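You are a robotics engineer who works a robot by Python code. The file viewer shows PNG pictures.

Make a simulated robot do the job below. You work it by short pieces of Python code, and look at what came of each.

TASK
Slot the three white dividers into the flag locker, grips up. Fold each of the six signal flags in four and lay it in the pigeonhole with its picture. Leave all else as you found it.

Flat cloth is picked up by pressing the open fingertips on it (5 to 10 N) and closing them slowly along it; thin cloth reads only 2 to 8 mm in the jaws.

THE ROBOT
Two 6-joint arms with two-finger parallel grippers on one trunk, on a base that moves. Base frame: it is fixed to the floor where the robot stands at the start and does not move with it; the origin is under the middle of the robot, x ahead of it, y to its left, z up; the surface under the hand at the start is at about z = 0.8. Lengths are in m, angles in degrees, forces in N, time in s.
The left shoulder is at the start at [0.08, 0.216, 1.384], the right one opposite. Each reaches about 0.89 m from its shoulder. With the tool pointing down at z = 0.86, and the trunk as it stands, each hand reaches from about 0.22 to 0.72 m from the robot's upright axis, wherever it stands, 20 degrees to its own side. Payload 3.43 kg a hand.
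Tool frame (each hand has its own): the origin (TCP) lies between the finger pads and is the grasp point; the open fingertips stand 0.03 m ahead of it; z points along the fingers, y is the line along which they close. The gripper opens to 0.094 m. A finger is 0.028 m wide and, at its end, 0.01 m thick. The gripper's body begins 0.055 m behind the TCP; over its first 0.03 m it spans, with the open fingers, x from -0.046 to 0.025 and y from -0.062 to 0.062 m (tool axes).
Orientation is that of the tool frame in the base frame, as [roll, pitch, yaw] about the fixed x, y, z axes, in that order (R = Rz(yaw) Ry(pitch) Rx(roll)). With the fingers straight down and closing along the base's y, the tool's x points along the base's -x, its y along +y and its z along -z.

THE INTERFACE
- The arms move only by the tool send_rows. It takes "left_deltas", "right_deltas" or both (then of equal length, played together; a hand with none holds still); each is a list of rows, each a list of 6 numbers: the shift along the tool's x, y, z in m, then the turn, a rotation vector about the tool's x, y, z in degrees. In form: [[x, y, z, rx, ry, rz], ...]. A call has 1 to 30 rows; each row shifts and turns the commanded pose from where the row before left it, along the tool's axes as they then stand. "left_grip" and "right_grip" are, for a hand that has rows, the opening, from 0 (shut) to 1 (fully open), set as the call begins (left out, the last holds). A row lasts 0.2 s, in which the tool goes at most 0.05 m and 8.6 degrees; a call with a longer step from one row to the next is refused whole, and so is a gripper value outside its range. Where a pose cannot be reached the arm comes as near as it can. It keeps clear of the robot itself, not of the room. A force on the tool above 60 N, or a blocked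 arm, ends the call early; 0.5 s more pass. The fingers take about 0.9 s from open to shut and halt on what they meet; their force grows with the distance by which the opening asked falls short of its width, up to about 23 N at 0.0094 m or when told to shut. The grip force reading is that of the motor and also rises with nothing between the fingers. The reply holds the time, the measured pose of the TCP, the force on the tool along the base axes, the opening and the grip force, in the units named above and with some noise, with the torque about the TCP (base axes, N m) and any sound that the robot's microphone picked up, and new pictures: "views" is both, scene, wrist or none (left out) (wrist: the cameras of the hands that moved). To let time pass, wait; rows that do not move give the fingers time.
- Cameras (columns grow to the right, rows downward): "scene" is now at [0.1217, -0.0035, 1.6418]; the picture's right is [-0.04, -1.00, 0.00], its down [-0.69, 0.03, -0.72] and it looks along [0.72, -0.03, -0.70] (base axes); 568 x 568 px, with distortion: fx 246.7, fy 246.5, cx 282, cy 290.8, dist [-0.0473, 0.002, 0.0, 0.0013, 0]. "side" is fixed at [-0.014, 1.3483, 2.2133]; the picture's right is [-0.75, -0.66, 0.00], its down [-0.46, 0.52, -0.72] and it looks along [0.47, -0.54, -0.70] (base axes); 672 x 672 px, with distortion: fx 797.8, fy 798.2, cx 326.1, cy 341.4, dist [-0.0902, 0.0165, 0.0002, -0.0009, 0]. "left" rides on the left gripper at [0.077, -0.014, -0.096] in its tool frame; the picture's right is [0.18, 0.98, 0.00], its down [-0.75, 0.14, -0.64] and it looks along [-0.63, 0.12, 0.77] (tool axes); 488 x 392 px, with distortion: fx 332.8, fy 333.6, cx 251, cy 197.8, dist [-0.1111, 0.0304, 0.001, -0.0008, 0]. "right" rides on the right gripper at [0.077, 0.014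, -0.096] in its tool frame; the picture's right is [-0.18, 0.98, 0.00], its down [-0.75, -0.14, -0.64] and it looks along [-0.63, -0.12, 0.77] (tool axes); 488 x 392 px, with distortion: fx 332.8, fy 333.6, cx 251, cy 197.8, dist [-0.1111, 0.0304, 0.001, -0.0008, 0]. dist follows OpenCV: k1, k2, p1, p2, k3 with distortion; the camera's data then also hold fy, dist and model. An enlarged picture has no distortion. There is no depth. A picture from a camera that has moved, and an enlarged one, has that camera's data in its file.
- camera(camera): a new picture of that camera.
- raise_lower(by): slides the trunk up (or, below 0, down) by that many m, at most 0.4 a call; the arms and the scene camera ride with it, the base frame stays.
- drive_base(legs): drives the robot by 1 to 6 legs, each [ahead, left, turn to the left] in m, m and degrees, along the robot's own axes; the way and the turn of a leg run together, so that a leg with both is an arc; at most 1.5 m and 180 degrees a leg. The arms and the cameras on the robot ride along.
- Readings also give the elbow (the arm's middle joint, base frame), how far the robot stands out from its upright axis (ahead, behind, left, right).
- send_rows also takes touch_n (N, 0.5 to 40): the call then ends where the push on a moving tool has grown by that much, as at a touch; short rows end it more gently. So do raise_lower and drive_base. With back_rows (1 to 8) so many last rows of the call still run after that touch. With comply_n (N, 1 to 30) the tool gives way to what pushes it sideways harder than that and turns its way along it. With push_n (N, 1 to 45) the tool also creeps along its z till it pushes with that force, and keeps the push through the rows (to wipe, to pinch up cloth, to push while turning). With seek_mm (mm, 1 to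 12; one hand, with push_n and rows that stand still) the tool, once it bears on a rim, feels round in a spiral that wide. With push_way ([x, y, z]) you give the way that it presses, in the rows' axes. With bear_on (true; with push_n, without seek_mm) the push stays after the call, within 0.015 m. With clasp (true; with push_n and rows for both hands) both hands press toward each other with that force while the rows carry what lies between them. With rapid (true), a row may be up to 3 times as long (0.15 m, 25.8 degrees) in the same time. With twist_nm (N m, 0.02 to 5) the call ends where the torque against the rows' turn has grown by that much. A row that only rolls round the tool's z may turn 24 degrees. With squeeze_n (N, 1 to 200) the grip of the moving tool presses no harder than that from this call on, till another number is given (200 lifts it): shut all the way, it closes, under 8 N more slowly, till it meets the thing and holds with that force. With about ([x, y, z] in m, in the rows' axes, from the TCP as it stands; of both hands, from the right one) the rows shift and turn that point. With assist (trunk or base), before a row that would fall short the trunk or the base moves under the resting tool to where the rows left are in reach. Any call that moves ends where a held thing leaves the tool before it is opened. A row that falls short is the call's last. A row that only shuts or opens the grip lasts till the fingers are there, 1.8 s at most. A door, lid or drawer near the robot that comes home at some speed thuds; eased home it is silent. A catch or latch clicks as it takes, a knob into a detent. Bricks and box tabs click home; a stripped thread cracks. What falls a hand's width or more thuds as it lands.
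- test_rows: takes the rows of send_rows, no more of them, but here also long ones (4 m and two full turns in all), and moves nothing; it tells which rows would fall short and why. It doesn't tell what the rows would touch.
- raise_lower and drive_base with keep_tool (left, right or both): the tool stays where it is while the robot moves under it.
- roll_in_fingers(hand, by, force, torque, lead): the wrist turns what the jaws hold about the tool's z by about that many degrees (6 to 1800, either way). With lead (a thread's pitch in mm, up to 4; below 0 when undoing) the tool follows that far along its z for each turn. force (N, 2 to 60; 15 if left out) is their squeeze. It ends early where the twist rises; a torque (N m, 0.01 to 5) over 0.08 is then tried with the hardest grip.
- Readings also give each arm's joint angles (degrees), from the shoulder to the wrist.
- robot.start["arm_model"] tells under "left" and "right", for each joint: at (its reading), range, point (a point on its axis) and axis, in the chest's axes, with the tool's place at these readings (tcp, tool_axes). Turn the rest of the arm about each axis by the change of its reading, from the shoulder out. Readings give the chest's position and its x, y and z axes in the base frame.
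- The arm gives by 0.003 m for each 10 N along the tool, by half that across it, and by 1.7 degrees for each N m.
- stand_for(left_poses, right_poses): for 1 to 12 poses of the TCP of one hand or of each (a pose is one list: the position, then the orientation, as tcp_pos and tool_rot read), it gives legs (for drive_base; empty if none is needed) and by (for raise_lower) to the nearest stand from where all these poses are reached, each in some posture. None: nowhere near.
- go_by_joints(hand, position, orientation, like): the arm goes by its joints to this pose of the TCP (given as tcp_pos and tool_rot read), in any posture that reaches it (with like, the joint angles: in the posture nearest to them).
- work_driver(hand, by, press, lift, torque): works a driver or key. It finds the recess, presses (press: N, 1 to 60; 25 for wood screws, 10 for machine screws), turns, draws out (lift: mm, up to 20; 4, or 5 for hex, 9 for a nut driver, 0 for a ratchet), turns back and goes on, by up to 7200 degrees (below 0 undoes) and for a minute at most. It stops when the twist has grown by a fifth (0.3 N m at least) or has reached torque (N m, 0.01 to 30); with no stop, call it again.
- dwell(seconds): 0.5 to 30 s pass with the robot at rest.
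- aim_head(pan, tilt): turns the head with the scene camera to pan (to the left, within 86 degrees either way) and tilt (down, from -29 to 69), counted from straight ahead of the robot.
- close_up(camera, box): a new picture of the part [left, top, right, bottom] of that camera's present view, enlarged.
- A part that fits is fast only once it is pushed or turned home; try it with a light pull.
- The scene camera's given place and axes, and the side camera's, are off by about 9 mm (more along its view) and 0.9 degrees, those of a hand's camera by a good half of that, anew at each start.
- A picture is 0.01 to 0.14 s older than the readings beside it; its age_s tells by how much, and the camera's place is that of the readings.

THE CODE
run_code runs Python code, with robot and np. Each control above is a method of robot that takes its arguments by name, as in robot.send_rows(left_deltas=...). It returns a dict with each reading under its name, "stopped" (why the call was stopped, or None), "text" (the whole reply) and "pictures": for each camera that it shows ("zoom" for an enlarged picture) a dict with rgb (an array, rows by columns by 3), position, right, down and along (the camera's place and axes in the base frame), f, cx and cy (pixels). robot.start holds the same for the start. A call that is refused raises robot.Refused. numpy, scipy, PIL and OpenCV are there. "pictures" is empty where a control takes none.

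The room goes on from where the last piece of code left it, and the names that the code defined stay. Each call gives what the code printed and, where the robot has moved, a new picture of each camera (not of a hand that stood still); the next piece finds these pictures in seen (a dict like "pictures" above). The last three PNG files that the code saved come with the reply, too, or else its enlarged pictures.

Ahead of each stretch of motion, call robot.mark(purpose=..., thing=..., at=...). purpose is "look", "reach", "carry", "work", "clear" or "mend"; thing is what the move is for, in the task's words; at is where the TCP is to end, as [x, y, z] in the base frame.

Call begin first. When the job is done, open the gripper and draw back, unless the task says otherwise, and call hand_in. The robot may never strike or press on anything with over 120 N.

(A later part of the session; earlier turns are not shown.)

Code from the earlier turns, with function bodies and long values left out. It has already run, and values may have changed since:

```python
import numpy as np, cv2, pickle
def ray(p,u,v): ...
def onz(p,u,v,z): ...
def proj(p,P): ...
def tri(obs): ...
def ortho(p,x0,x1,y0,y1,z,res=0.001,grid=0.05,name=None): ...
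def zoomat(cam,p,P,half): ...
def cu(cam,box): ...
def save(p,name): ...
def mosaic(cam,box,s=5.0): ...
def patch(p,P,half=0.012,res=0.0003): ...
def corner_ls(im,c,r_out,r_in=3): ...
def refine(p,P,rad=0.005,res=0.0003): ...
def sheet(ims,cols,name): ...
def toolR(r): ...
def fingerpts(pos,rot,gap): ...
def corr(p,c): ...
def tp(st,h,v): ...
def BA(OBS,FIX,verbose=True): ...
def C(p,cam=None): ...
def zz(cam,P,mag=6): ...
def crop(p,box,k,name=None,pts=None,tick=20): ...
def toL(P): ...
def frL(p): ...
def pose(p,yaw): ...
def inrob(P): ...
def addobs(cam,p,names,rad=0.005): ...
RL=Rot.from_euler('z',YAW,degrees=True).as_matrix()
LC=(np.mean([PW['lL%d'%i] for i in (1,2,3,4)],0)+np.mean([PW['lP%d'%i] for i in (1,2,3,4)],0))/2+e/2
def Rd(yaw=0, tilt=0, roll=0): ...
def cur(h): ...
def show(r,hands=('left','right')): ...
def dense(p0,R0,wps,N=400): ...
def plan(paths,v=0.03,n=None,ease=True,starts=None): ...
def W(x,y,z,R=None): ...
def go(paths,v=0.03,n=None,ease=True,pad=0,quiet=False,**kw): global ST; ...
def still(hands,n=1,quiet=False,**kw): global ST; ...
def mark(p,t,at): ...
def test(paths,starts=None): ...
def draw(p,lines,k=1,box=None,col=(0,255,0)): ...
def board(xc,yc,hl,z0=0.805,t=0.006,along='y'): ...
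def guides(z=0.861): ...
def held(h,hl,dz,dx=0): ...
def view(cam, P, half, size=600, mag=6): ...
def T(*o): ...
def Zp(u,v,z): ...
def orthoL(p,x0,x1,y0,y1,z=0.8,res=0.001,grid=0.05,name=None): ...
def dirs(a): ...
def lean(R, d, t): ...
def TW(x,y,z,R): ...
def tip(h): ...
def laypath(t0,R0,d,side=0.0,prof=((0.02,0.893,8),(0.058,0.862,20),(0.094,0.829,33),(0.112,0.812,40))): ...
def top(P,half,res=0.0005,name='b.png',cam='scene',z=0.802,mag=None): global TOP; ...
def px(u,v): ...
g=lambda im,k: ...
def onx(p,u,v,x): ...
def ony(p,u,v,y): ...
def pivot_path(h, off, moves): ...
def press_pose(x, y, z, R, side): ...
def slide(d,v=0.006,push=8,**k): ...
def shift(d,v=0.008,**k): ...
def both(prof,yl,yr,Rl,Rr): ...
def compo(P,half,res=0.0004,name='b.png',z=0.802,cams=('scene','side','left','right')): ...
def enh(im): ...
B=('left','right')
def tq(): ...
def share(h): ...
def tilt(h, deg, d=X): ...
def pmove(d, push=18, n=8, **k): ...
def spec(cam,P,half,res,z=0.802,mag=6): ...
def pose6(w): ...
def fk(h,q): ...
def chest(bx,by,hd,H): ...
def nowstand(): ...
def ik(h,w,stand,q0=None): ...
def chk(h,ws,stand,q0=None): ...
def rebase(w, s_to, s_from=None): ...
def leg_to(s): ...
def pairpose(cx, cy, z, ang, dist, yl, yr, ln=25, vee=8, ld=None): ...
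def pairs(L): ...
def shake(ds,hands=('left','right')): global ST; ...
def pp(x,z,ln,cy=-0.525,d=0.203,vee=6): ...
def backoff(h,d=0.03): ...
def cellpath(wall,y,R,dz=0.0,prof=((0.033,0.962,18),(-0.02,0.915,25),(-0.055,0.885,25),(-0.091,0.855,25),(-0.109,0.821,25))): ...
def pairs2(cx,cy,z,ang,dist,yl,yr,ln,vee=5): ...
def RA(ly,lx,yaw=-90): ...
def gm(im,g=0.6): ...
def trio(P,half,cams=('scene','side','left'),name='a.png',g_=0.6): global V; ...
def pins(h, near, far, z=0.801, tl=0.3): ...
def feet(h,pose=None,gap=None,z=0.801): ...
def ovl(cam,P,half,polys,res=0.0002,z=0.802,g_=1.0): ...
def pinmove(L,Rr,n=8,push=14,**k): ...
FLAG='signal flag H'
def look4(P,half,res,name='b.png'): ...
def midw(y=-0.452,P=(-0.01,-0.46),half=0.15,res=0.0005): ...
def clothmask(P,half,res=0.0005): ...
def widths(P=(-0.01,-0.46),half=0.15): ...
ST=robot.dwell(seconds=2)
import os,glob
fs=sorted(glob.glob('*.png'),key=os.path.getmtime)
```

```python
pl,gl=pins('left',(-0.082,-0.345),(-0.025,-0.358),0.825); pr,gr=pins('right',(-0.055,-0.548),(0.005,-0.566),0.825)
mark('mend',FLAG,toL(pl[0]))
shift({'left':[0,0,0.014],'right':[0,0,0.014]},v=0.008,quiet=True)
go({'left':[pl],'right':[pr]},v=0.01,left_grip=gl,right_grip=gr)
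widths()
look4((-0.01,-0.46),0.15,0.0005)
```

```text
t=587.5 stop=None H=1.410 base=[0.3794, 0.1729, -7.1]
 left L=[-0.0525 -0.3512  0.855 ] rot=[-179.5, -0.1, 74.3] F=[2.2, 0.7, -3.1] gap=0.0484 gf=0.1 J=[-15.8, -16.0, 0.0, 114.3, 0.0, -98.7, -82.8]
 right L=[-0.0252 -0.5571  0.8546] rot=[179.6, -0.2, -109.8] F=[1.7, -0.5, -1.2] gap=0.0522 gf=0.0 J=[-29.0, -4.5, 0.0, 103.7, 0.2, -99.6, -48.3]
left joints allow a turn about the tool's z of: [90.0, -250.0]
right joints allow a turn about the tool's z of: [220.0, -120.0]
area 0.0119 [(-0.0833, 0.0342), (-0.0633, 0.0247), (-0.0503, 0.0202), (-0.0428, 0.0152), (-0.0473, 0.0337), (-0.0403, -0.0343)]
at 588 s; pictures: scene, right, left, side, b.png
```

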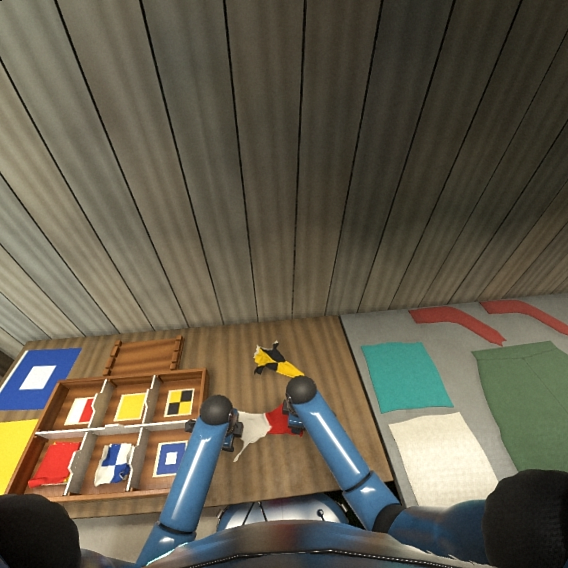

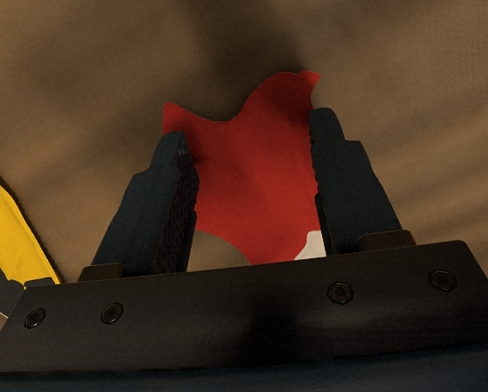

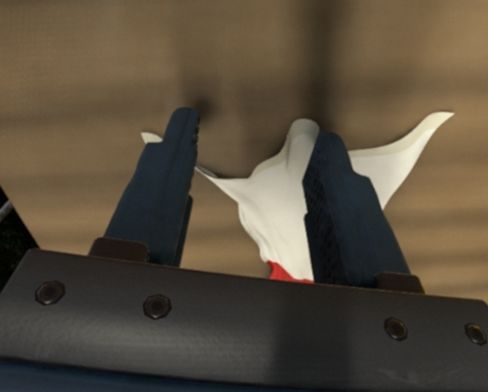

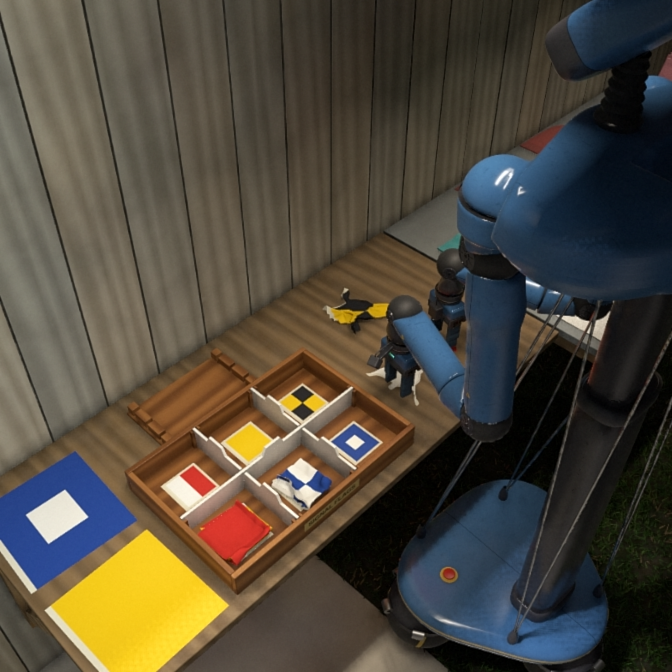

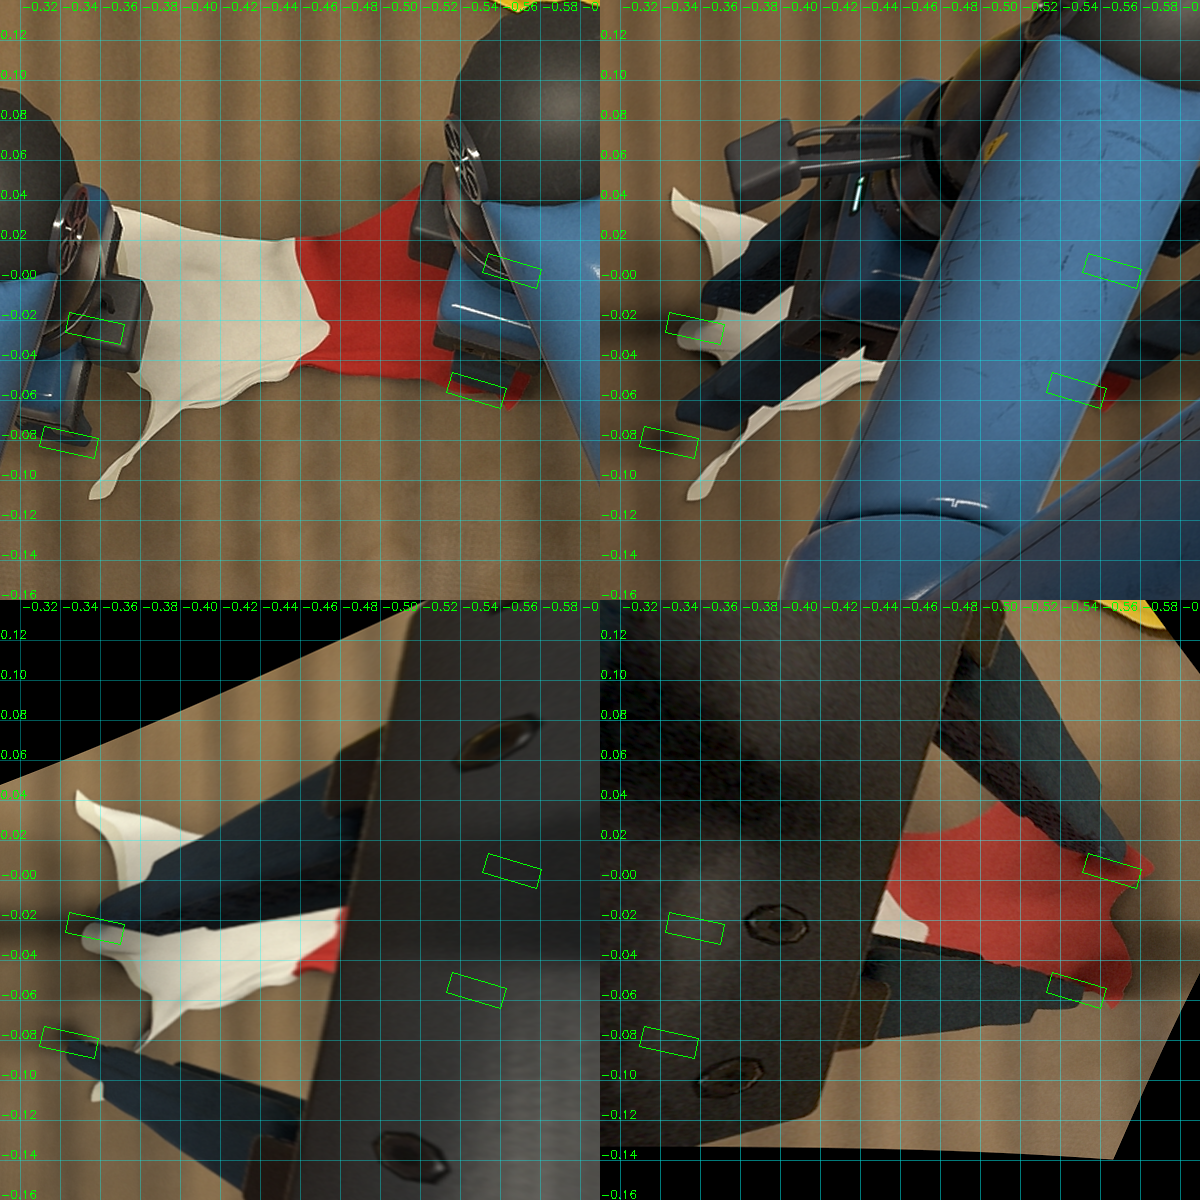

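```python
pl,gl=pins('left',(-0.101,-0.362),(-0.027,-0.363),0.803); pr,gr=pins('right',(-0.055,-0.558),(0.005,-0.570),0.803)
mark('mend',FLAG,toL(pl[0]))
up=lambda w,d:(w[0]+np.array([0,0,d]),w[1])
go({'left':[up(pl,0.012),pl],'right':[up(pr,0.012),pr]},v=0.008,left_grip=gl,right_grip=gr,quiet=True)
still(B,5,push_n=22); share('left'); share('right')
widths()
sheet([ovl('left',(-0.06,-0.365),0.07,feet('left')),ovl('right',(-0.03,-0.56),0.07,feet('right'),g_=0.7)],2,'a.png')
```

```text
t=591.7 stop=None H=1.410 base=[0.3794, 0.1729, -7.1]
 left L=[-0.0642 -0.3627  0.8307] rot=[180.0, 0.1, 85.9] F=[-1.5, 3.8, 20.8] gap=0.0644 gf=0.0 J=[-18.9, -17.0, 0.0, 110.5, 0.2, -93.6, -68.1]
 right L=[-0.0246 -0.5639  0.8309] rot=[-180.0, 0.0, -104.4] F=[1.1, -4.2, 22.3] gap=0.0512 gf=0.0 J=[-27.8, -4.7, 0.0, 99.5, 0.0, -94.9, -54.9]
left_mean force: [-1.34, 3.46, 17.43]
right_mean force: [0.5, -3.0, 17.52]
left joints allow a turn about the tool's z of: [100.0, -240.0]
right joints allow a turn about the tool's z of: [220.0, -110.0]
left F [-1.5  3.8 20.8] M [-0.02 -0.12  0.  ] centre of load x 0.0079 y -0.0064  half span 0.0372
right F [ 1.1 -4.2 22.3] M [-0.05  0.17 -0.03] centre of load x -0.0091 y 0.0034  half span 0.0306
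area 0.0116 [(-0.0833, 0.0342), (-0.0633, 0.0252), (-0.0498, 0.0207), (-0.0423, 0.0187), (-0.0473, 0.0337), (-0.0513, 0.0547)]
at 592 s; pictures: scene, right, left, side, a.png
```

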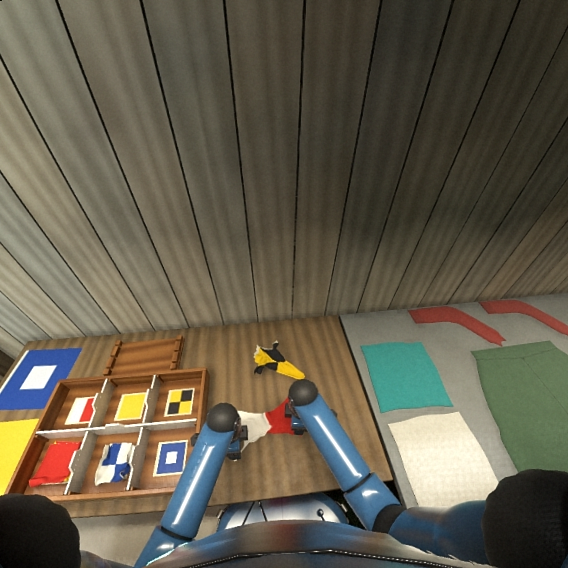

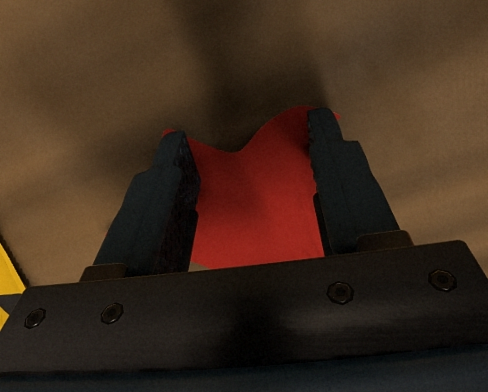

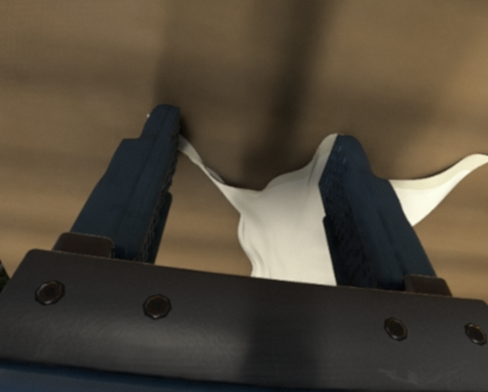

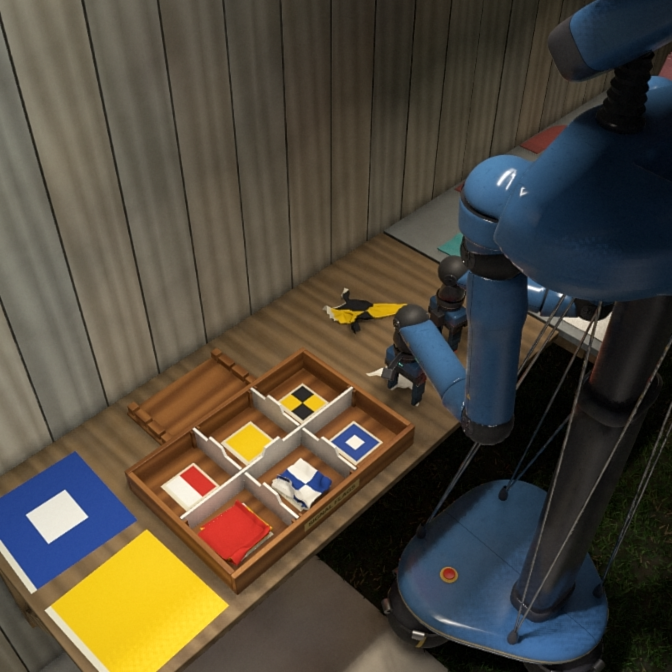

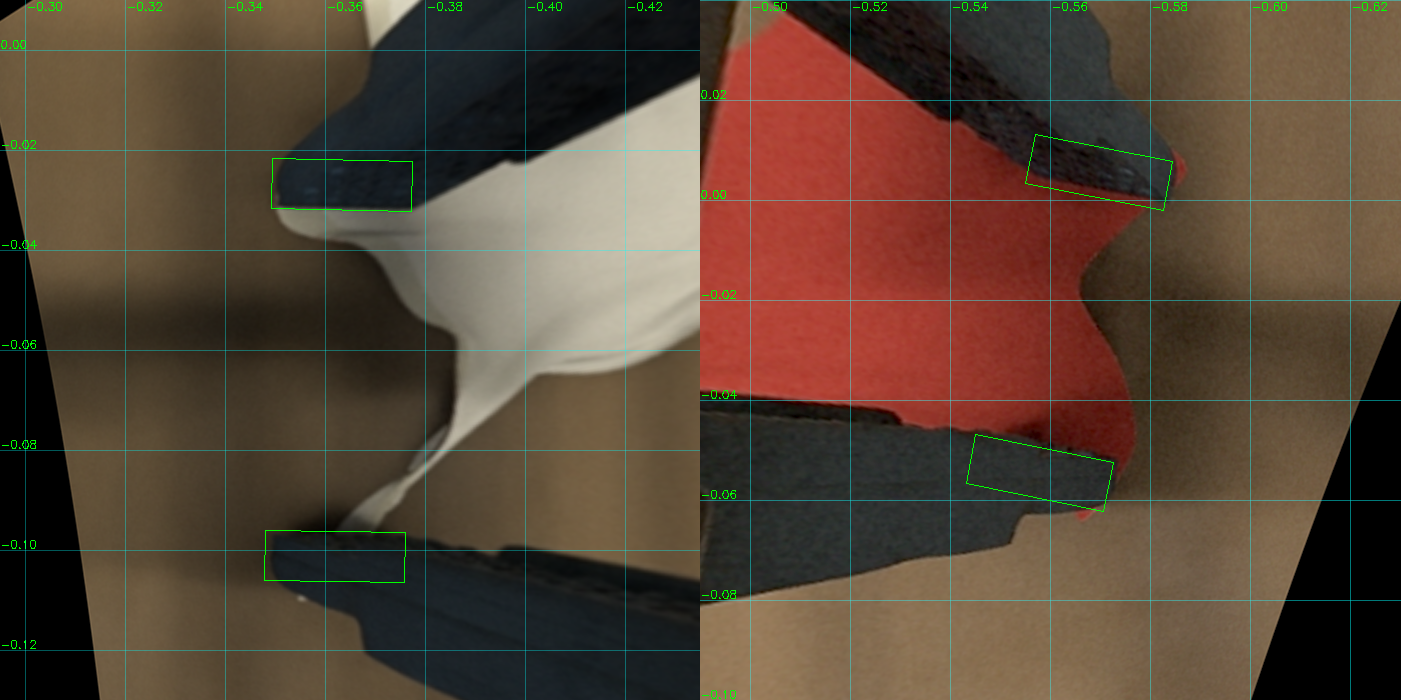

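```python
def quad(c,ang,dM,dN,wl,wr):
    a=np.radians(ang); v=np.array([np.cos(a),np.sin(a)]); u=np.array([-v[1],v[0]]); c=np.array(c)
    return (c+u*dN/2-v*wl/2,c+u*dM/2+v*wl/2),(c-u*dN/2-v*wr/2,c-u*dM/2+v*wr/2)
QC=(-0.045,-0.463)
pinmove(*quad(QC,9,0.221,0.228,0.074,0.068),n=8,push=22,pad=3)
widths()
look4((-0.03,-0.46),0.15,0.0005)
```

```text
t=594.1 stop=None H=1.410 base=[0.3794, 0.1729, -7.1]
 left L=[-0.0623 -0.3558  0.8307] rot=[180.0, 0.6, 93.2] F=[-0.6, -8.3, 20.8] gap=0.0636 gf=0.2 J=[-16.8, -17.2, 0.0, 110.6, 0.6, -93.3, -62.8]
 right L=[-0.0264 -0.5715  0.8309] rot=[180.0, 0.3, -81.6] F=[0.7, 5.7, 23.8] gap=0.0576 gf=0.1 J=[-26.5, -5.4, 0.0, 100.1, 0.4, -94.9, -79.0]
left_mean force: [-1.05, -8.27, 21.16]
right_mean force: [0.84, 5.39, 22.13]
left joints allow a turn about the tool's z of: [110.0, -230.0]
right joints allow a turn about the tool's z of: [250.0, -90.0]
left F [-0.6 -8.3 20.8] M [-0.24 -0.06 -0.11] centre of load x 0.0037 y 0.0004  half span 0.0368
right F [ 0.7  5.7 23.8] M [-0.05  0.31 -0.35] centre of load x -0.0139 y -0.0093  half span 0.0338
area 0.0145 [(-0.0798, 0.0307), (-0.0713, 0.0172), (-0.0668, 0.0102), (-0.0628, 0.0102), (-0.0603, 0.0267), (-0.0598, 0.0512)]
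at 594 s; pictures: scene, right, left, side, b.png
```

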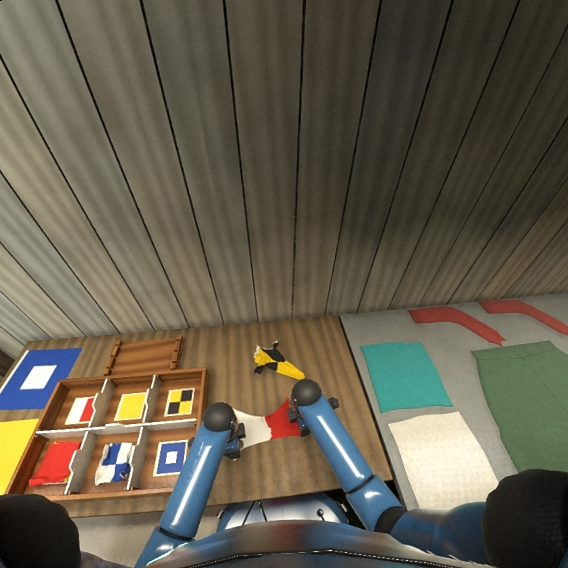

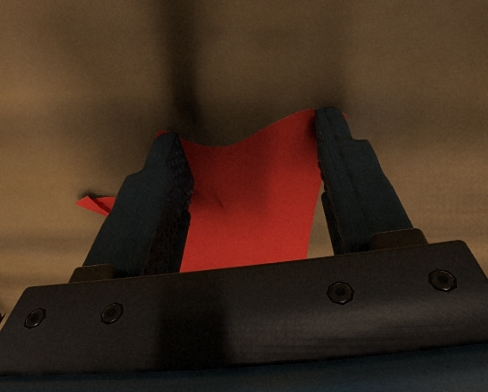

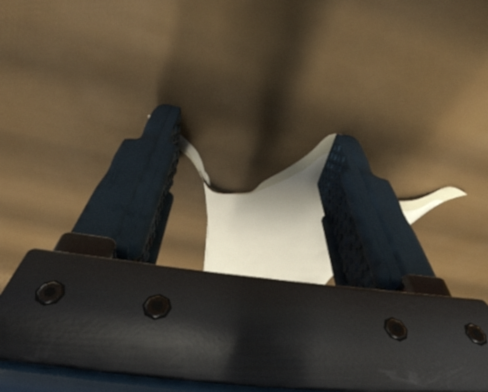

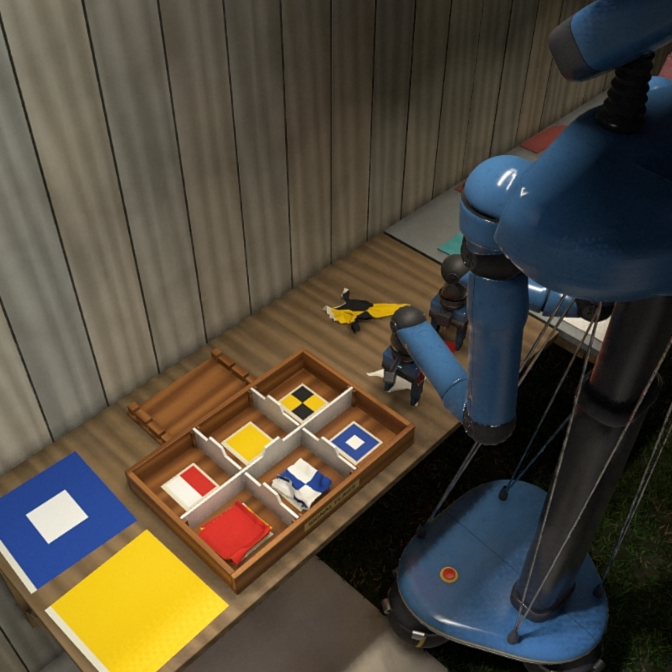

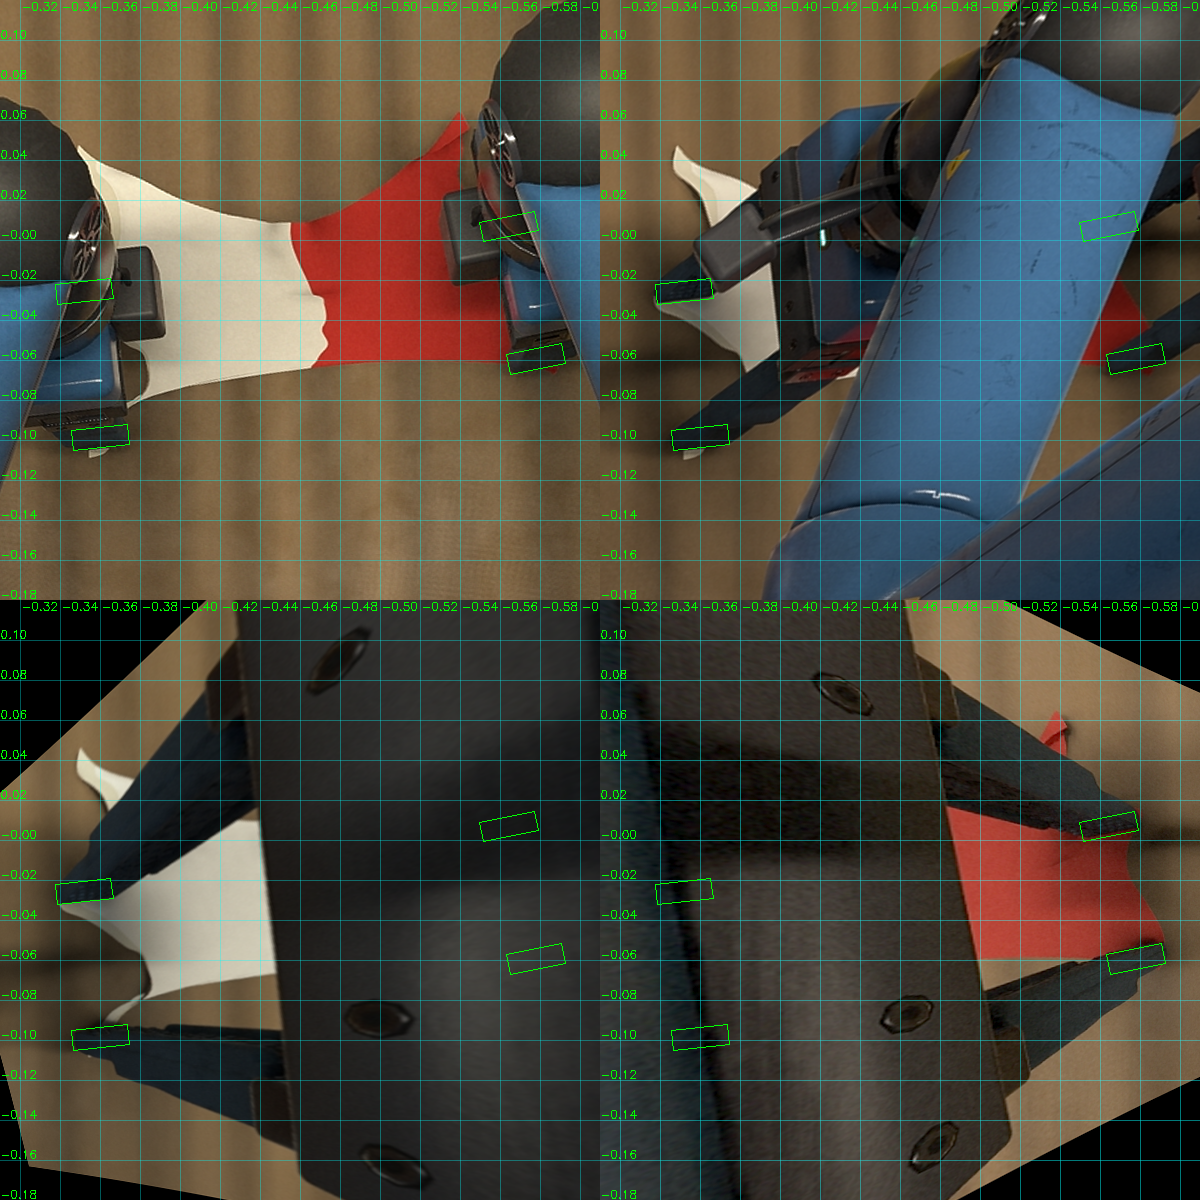

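```python
pinmove(*quad(QC,9,0.233,0.244,0.074,0.068),n=6,push=22,pad=3)
widths()
look4((-0.03,-0.46),0.15,0.0005)
```

```text
t=596.3 stop=None H=1.410 base=[0.3794, 0.1729, -7.1]
 left L=[-0.0623 -0.3463  0.8306] rot=[-179.9, 0.4, 91.5] F=[-3.9, -10.6, 23.1] gap=0.0632 gf=0.0 J=[-14.9, -17.6, 0.0, 111.0, 0.5, -93.4, -66.5]
 right L=[-0.0262 -0.5793  0.8309] rot=[180.0, 0.5, -79.1] F=[2.3, 12.0, 20.7] gap=0.0578 gf=0.0 J=[-25.1, -5.9, 0.0, 100.7, 0.6, -94.9, -82.8]
left_mean force: [-2.41, -11.34, 21.71]
right_mean force: [2.67, 12.6, 22.66]
left joints allow a turn about the tool's z of: [100.0, -230.0]
right joints allow a turn about the tool's z of: [250.0, -80.0]
left F [ -3.9 -10.6  23.1] M [-0.51 -0.59 -0.2 ] centre of load x 0.0306 y -0.0083  half span 0.0366
right F [ 2.3 12.  20.7] M [-0.01  0.3  -0.2 ] centre of load x -0.0178 y -0.0179  half span 0.0339
area 0.0162 [(-0.0828, 0.0192), (-0.0763, 0.0122), (-0.0708, 0.0097), (-0.0663, 0.0127), (-0.0628, 0.0272), (-0.0608, 0.0507)]
at 596 s; pictures: scene, right, left, side, b.png
```

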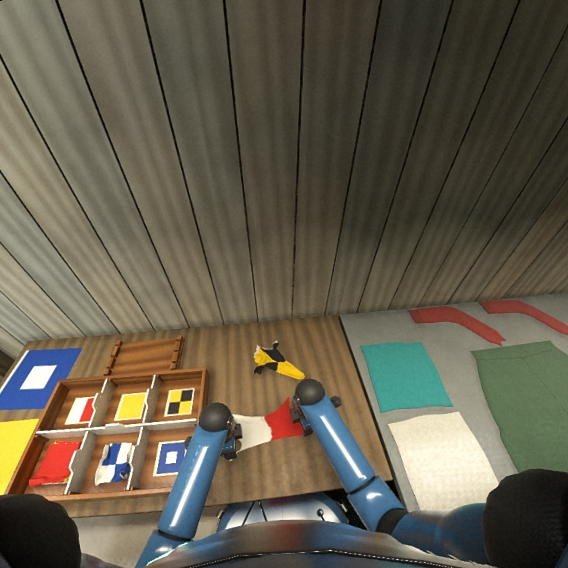

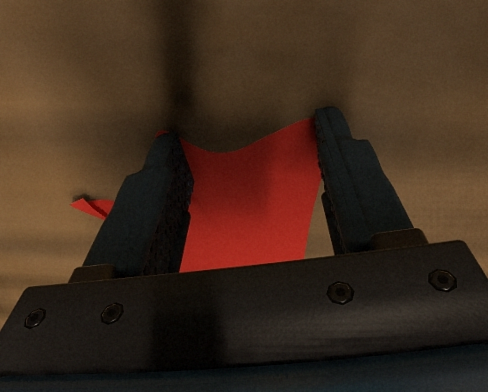

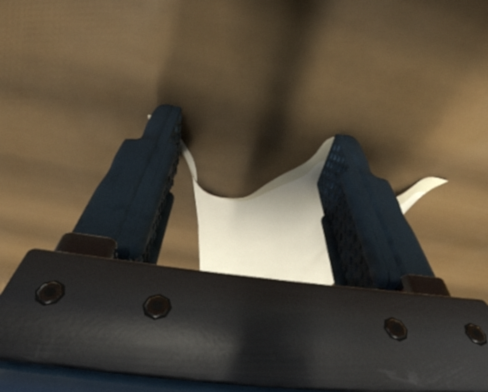

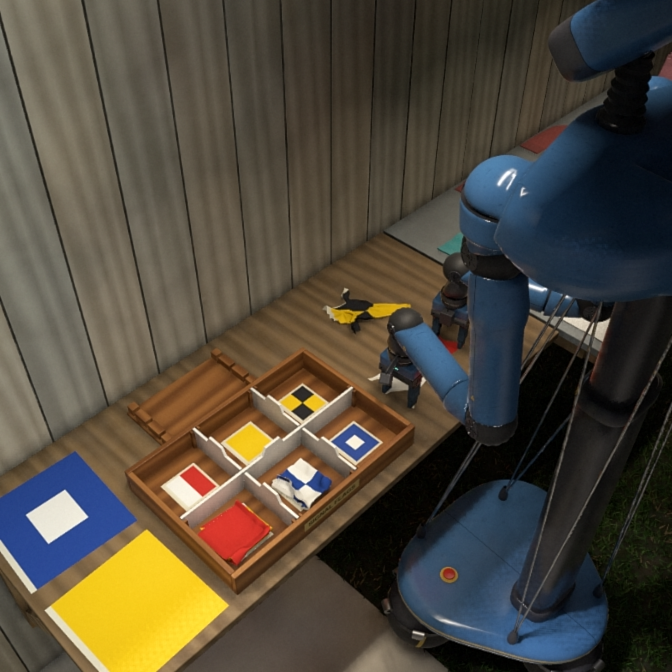

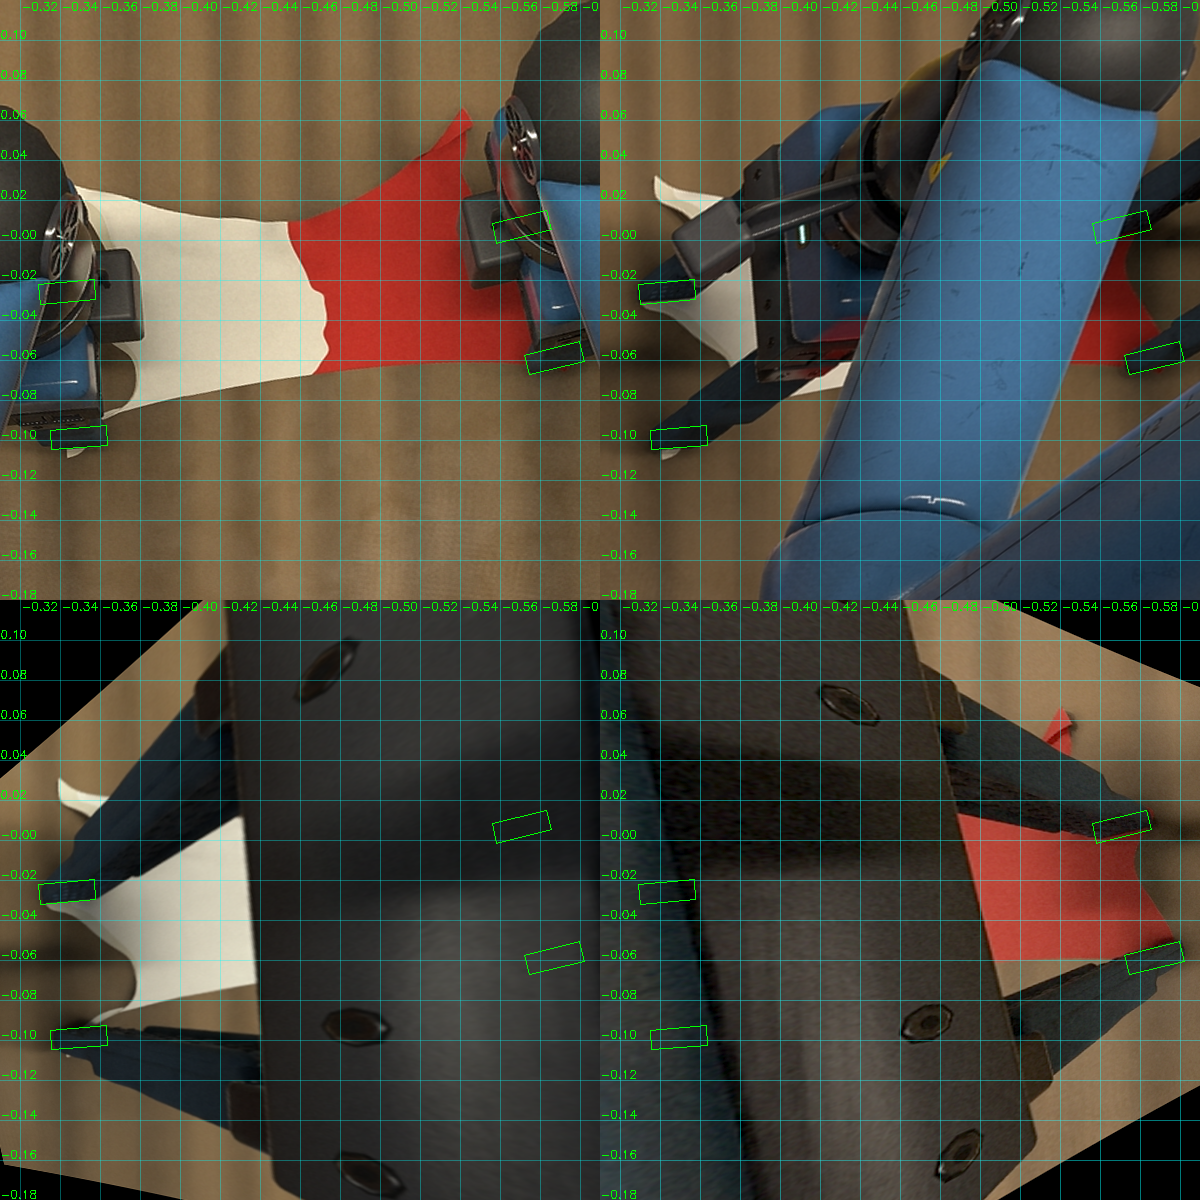

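```python
pinmove(*quad(QC,9,0.234,0.245,0.086,0.082),n=4,push=24,pad=2)
widths()
look4((-0.03,-0.46),0.15,0.0005)
```

```text
t=597.8 stop=None H=1.410 base=[0.3794, 0.173, -7.1]
 left L=[-0.0631 -0.3439  0.8306] rot=[-179.9, 0.1, 92.3] F=[1.8, -8.2, 24.5] gap=0.0756 gf=0.1 J=[-14.7, -17.8, 0.0, 111.0, 0.2, -93.5, -65.9]
 right L=[-0.0269 -0.5815  0.8304] rot=[-179.4, 0.1, -79.6] F=[-4.5, 11.6, 21.8] gap=0.0714 gf=0.1 J=[-25.0, -6.4, 0.0, 101.0, 0.1, -94.2, -82.5]
left_mean force: [2.26, -8.72, 23.3]
right_mean force: [-4.37, 11.93, 23.52]
left joints allow a turn about the tool's z of: [100.0, -230.0]
right joints allow a turn about the tool's z of: [250.0, -90.0]
left F [ 1.8 -8.2 24.5] M [-0.4  -0.02 -0.2 ] centre of load x -0.0014 y -0.0063  half span 0.0428
right F [-4.5 11.6 21.8] M [ 0.25 -0.83  0.21] centre of load x 0.0443 y -0.0045  half span 0.0407
area 0.0148 [(-0.0828, 0.0227), (-0.0678, 0.0192), (-0.0548, 0.0192), (-0.0428, 0.0232), (-0.0338, 0.0357), (-0.0403, 0.0557)]
at 598 s; pictures: scene, right, left, side, b.png
```

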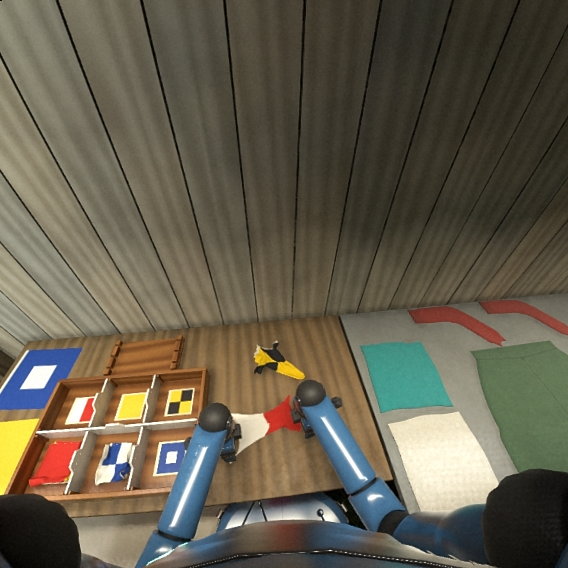

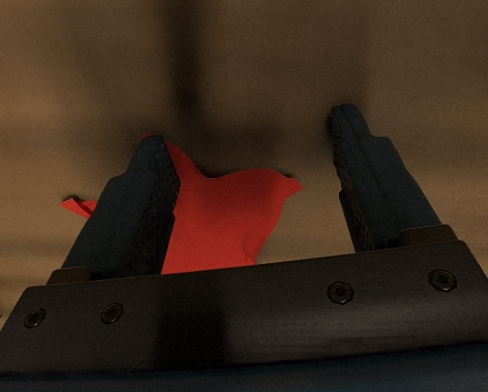

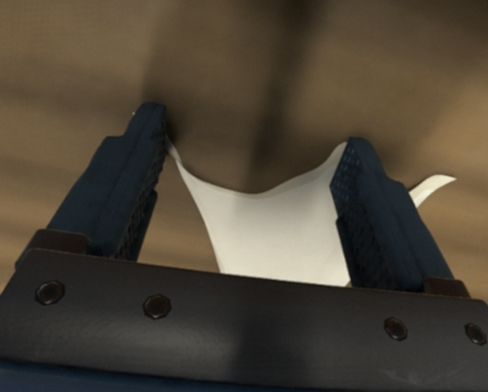

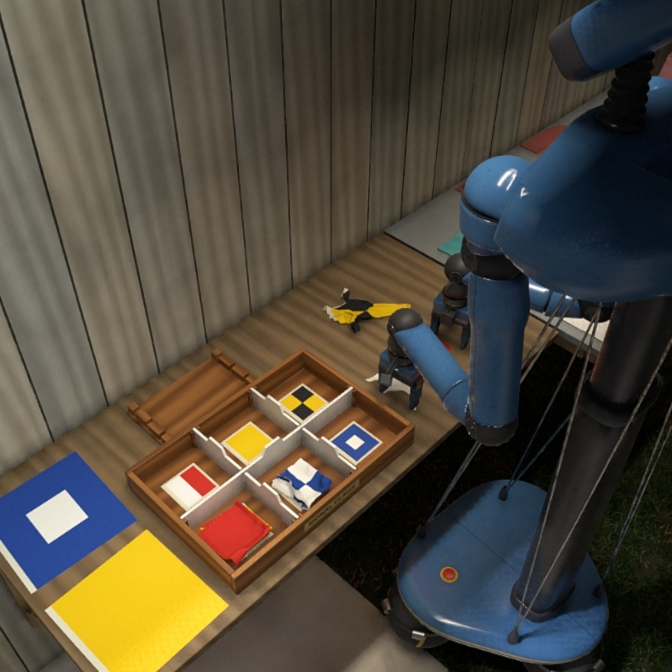

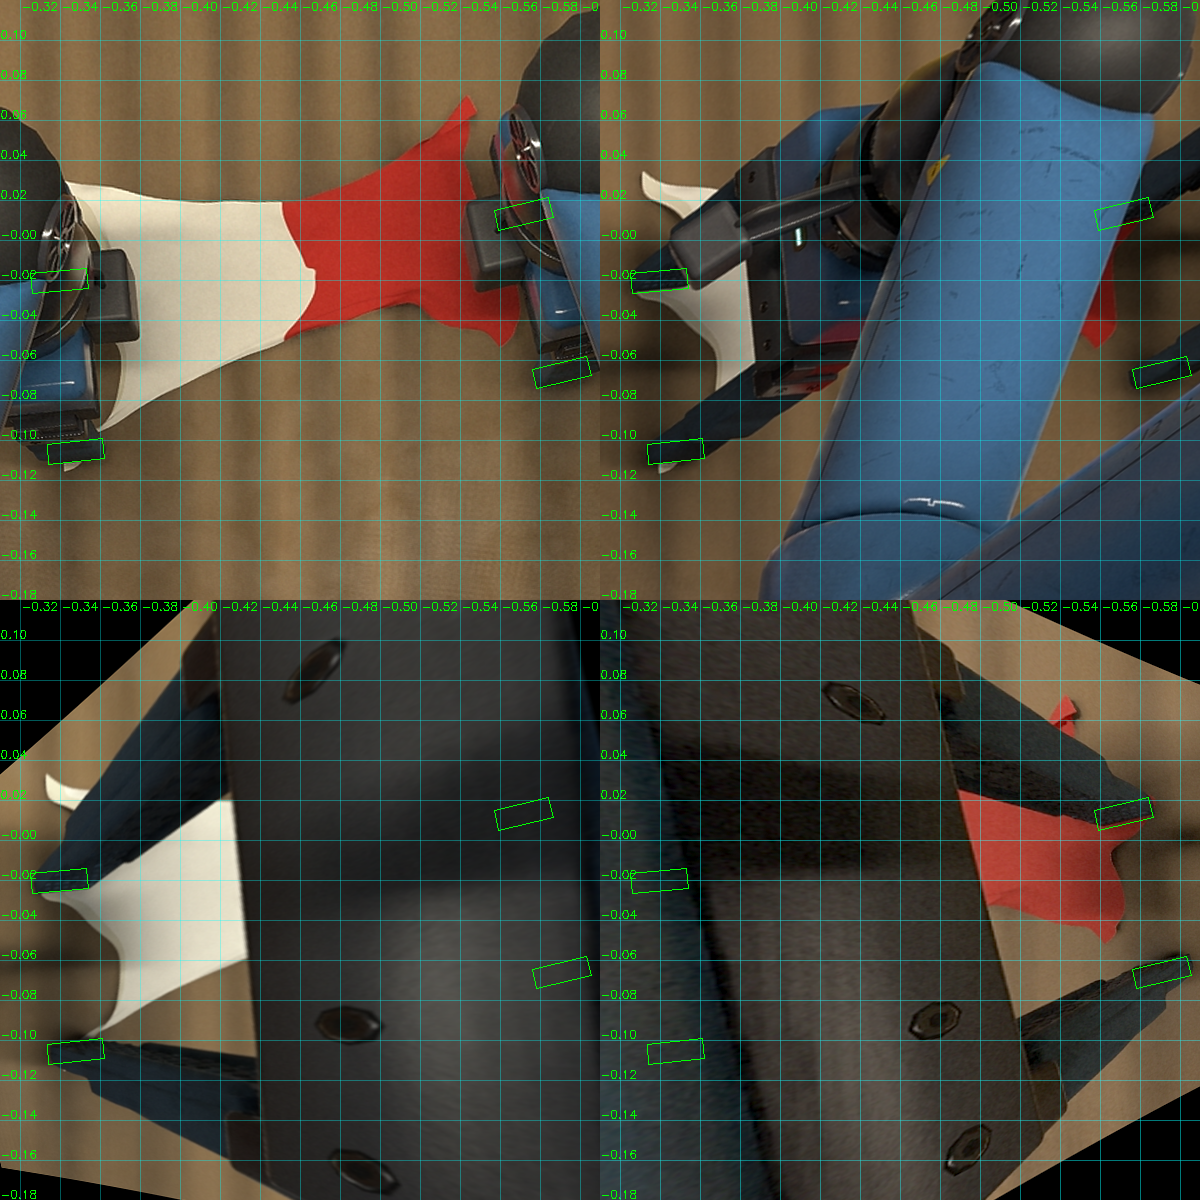

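```python
mark('clear',FLAG,toL(cur('left')[0])+[0,0,0.03])
wl=[(cur('left')[0]+[0,0,0.02],None),TW(0.03,-0.335,0.86,Rd(-88)),TW(0.13,-0.33,0.875,Rd(-90))]
wr=[(cur('right')[0]+[0,0,0.02],None),TW(-0.02,-0.53,0.85,Rd(60)),TW(-0.017,-0.462,0.84,Rd(9))]
r=test({'left':wl,'right':wr})
if r['text'].startswith('every'):
    mark('reach',FLAG,toL(wr[-1][0]))
    shift({'left':[0,0,0.012],'right':[0,0,0.012]},v=0.008,quiet=True)
    wl[0]=(cur('left')[0]+[0,0,0.012],None); wr[0]=(cur('right')[0]+[0,0,0.012],None)
    go({'left':wl,'right':wr},v=0.03,right_grip=0.78,left_grip=0.6)
    pol=feet('right')
    sheet([ovl(c,(-0.015,-0.46),0.15,pol,0.0005,g_=(0.7 if c=='right' else 1.0)) for c in('scene','side','left','right')],2,'b.png')
```

```text
every row is in reach
t=604.0 stop=None H=1.410 base=[0.3794, 0.1729, -7.1]
 left L=[ 0.1303 -0.3298  0.9029] rot=[-179.6, -0.1, 87.1] F=[-1.4, 1.0, -2.2] gap=0.0568 gf=0.2 J=[-4.7, 11.9, 0.0, 92.9, 0.0, -105.2, -81.0]
 right L=[-0.0163 -0.4619  0.8696] rot=[-179.8, -0.2, -173.9] F=[1.0, -1.1, -0.9] gap=0.0718 gf=0.0 J=[-41.5, 4.6, 0.0, 96.3, -0.1, -101.1, 28.3]
left joints allow a turn about the tool's z of: [90.0, -250.0]
right joints allow a turn about the tool's z of: [140.0, -200.0]
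at 604 s; pictures: scene, right, left, side, b.png
```

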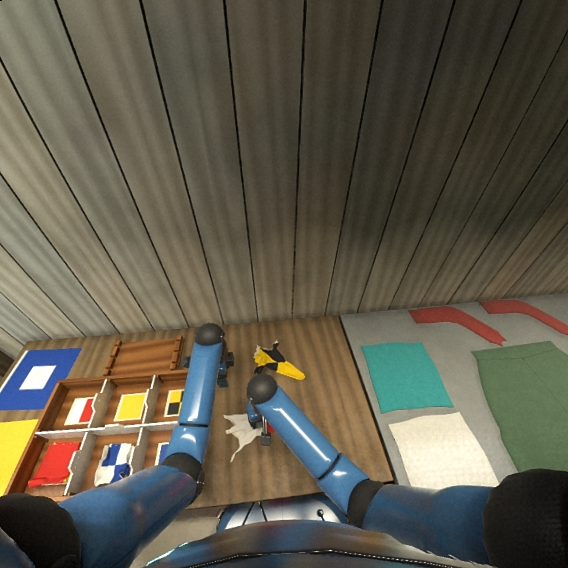

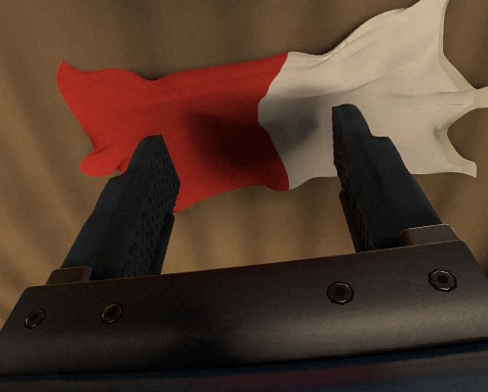

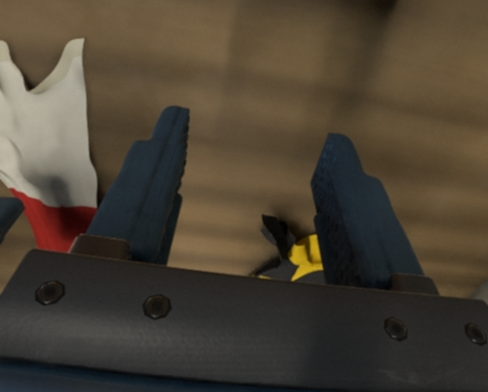

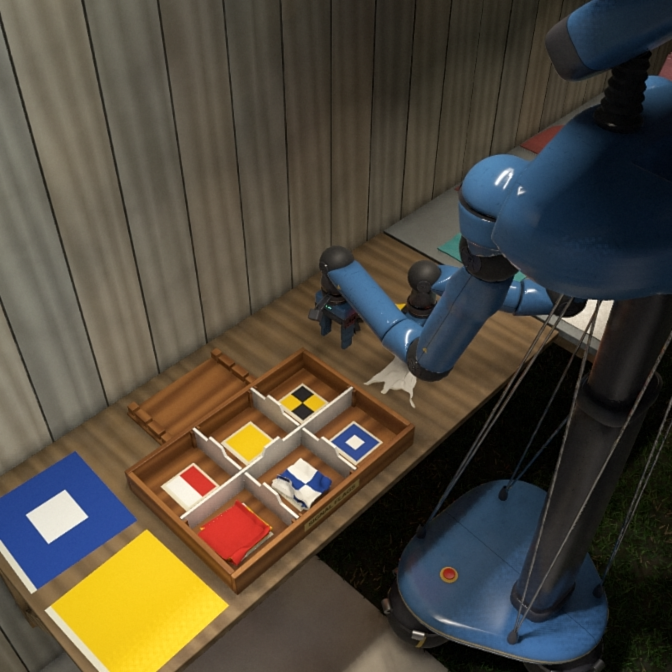

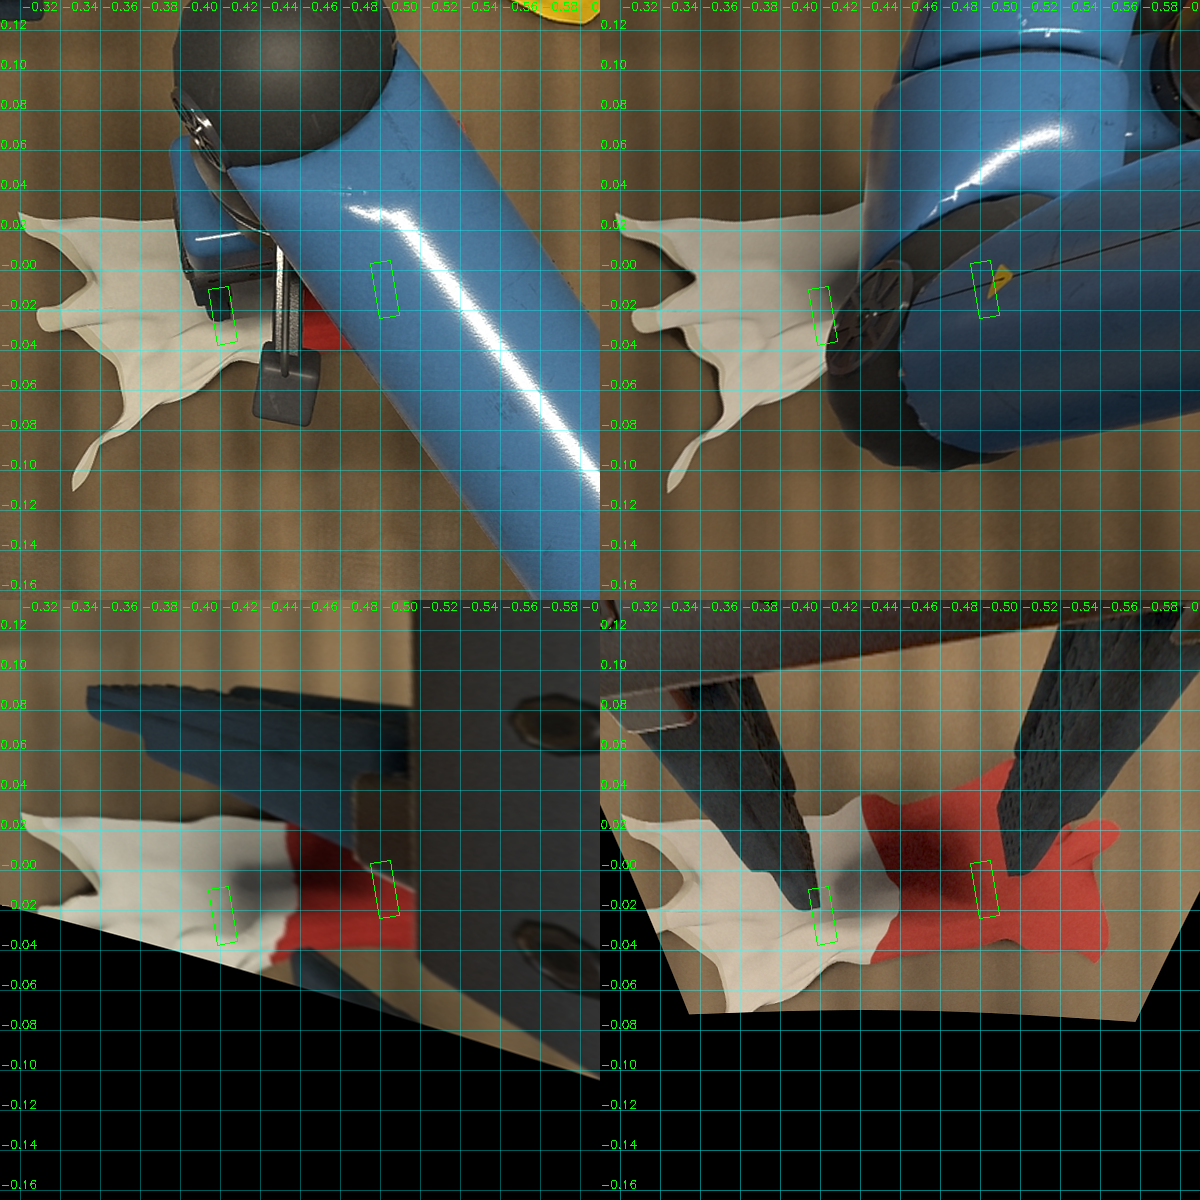

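```python
pl,gl=pins('left',(-0.025,-0.338),(0.025,-0.328),0.83); pr,gr=pins('right',(0.020,-0.562),(0.066,-0.535),0.83)
wl=[pl]; wr=[TW(0.015,-0.515,0.842,Rd(65)),pr]
r=test({'left':[cur('left')]+wl,'right':wr})
mark('mend',FLAG,toL(pl[0]))
go({'left':[TW(0.08,-0.33,0.862,Rd(-86)),pl],'right':wr},v=0.03,left_grip=gl,right_grip=gr)
sheet([ovl('left',(0.0,-0.34),0.06,feet('left')),ovl('right',(0.04,-0.545),0.06,feet('right'),g_=0.7),ovl('side',(0.0,-0.34),0.06,feet('left')),ovl('scene',(0.0,-0.45),0.15,feet('left')+feet('right'),0.0005)],2,'a.png')
```

```text
every row is in reach
t=608.7 stop=None H=1.410 base=[0.3794, 0.1729, -7.1]
 left L=[-0.0008 -0.3334  0.86  ] rot=[-180.0, -0.2, 97.7] F=[0.1, 1.5, -1.0] gap=0.0408 gf=0.1 J=[-9.3, -9.1, 0.0, 109.2, -0.2, -100.2, -65.9]
 right L=[ 0.0428 -0.5488  0.8599] rot=[179.7, 0.3, -63.0] F=[0.8, 0.2, 0.6] gap=0.0436 gf=0.1 J=[-25.8, 5.8, 0.0, 93.0, 0.3, -99.1, -98.2]
left joints allow a turn about the tool's z of: [100.0, -230.0]
right joints allow a turn about the tool's z of: [270.0, -70.0]
at 609 s; pictures: scene, right, left, side, a.png
```

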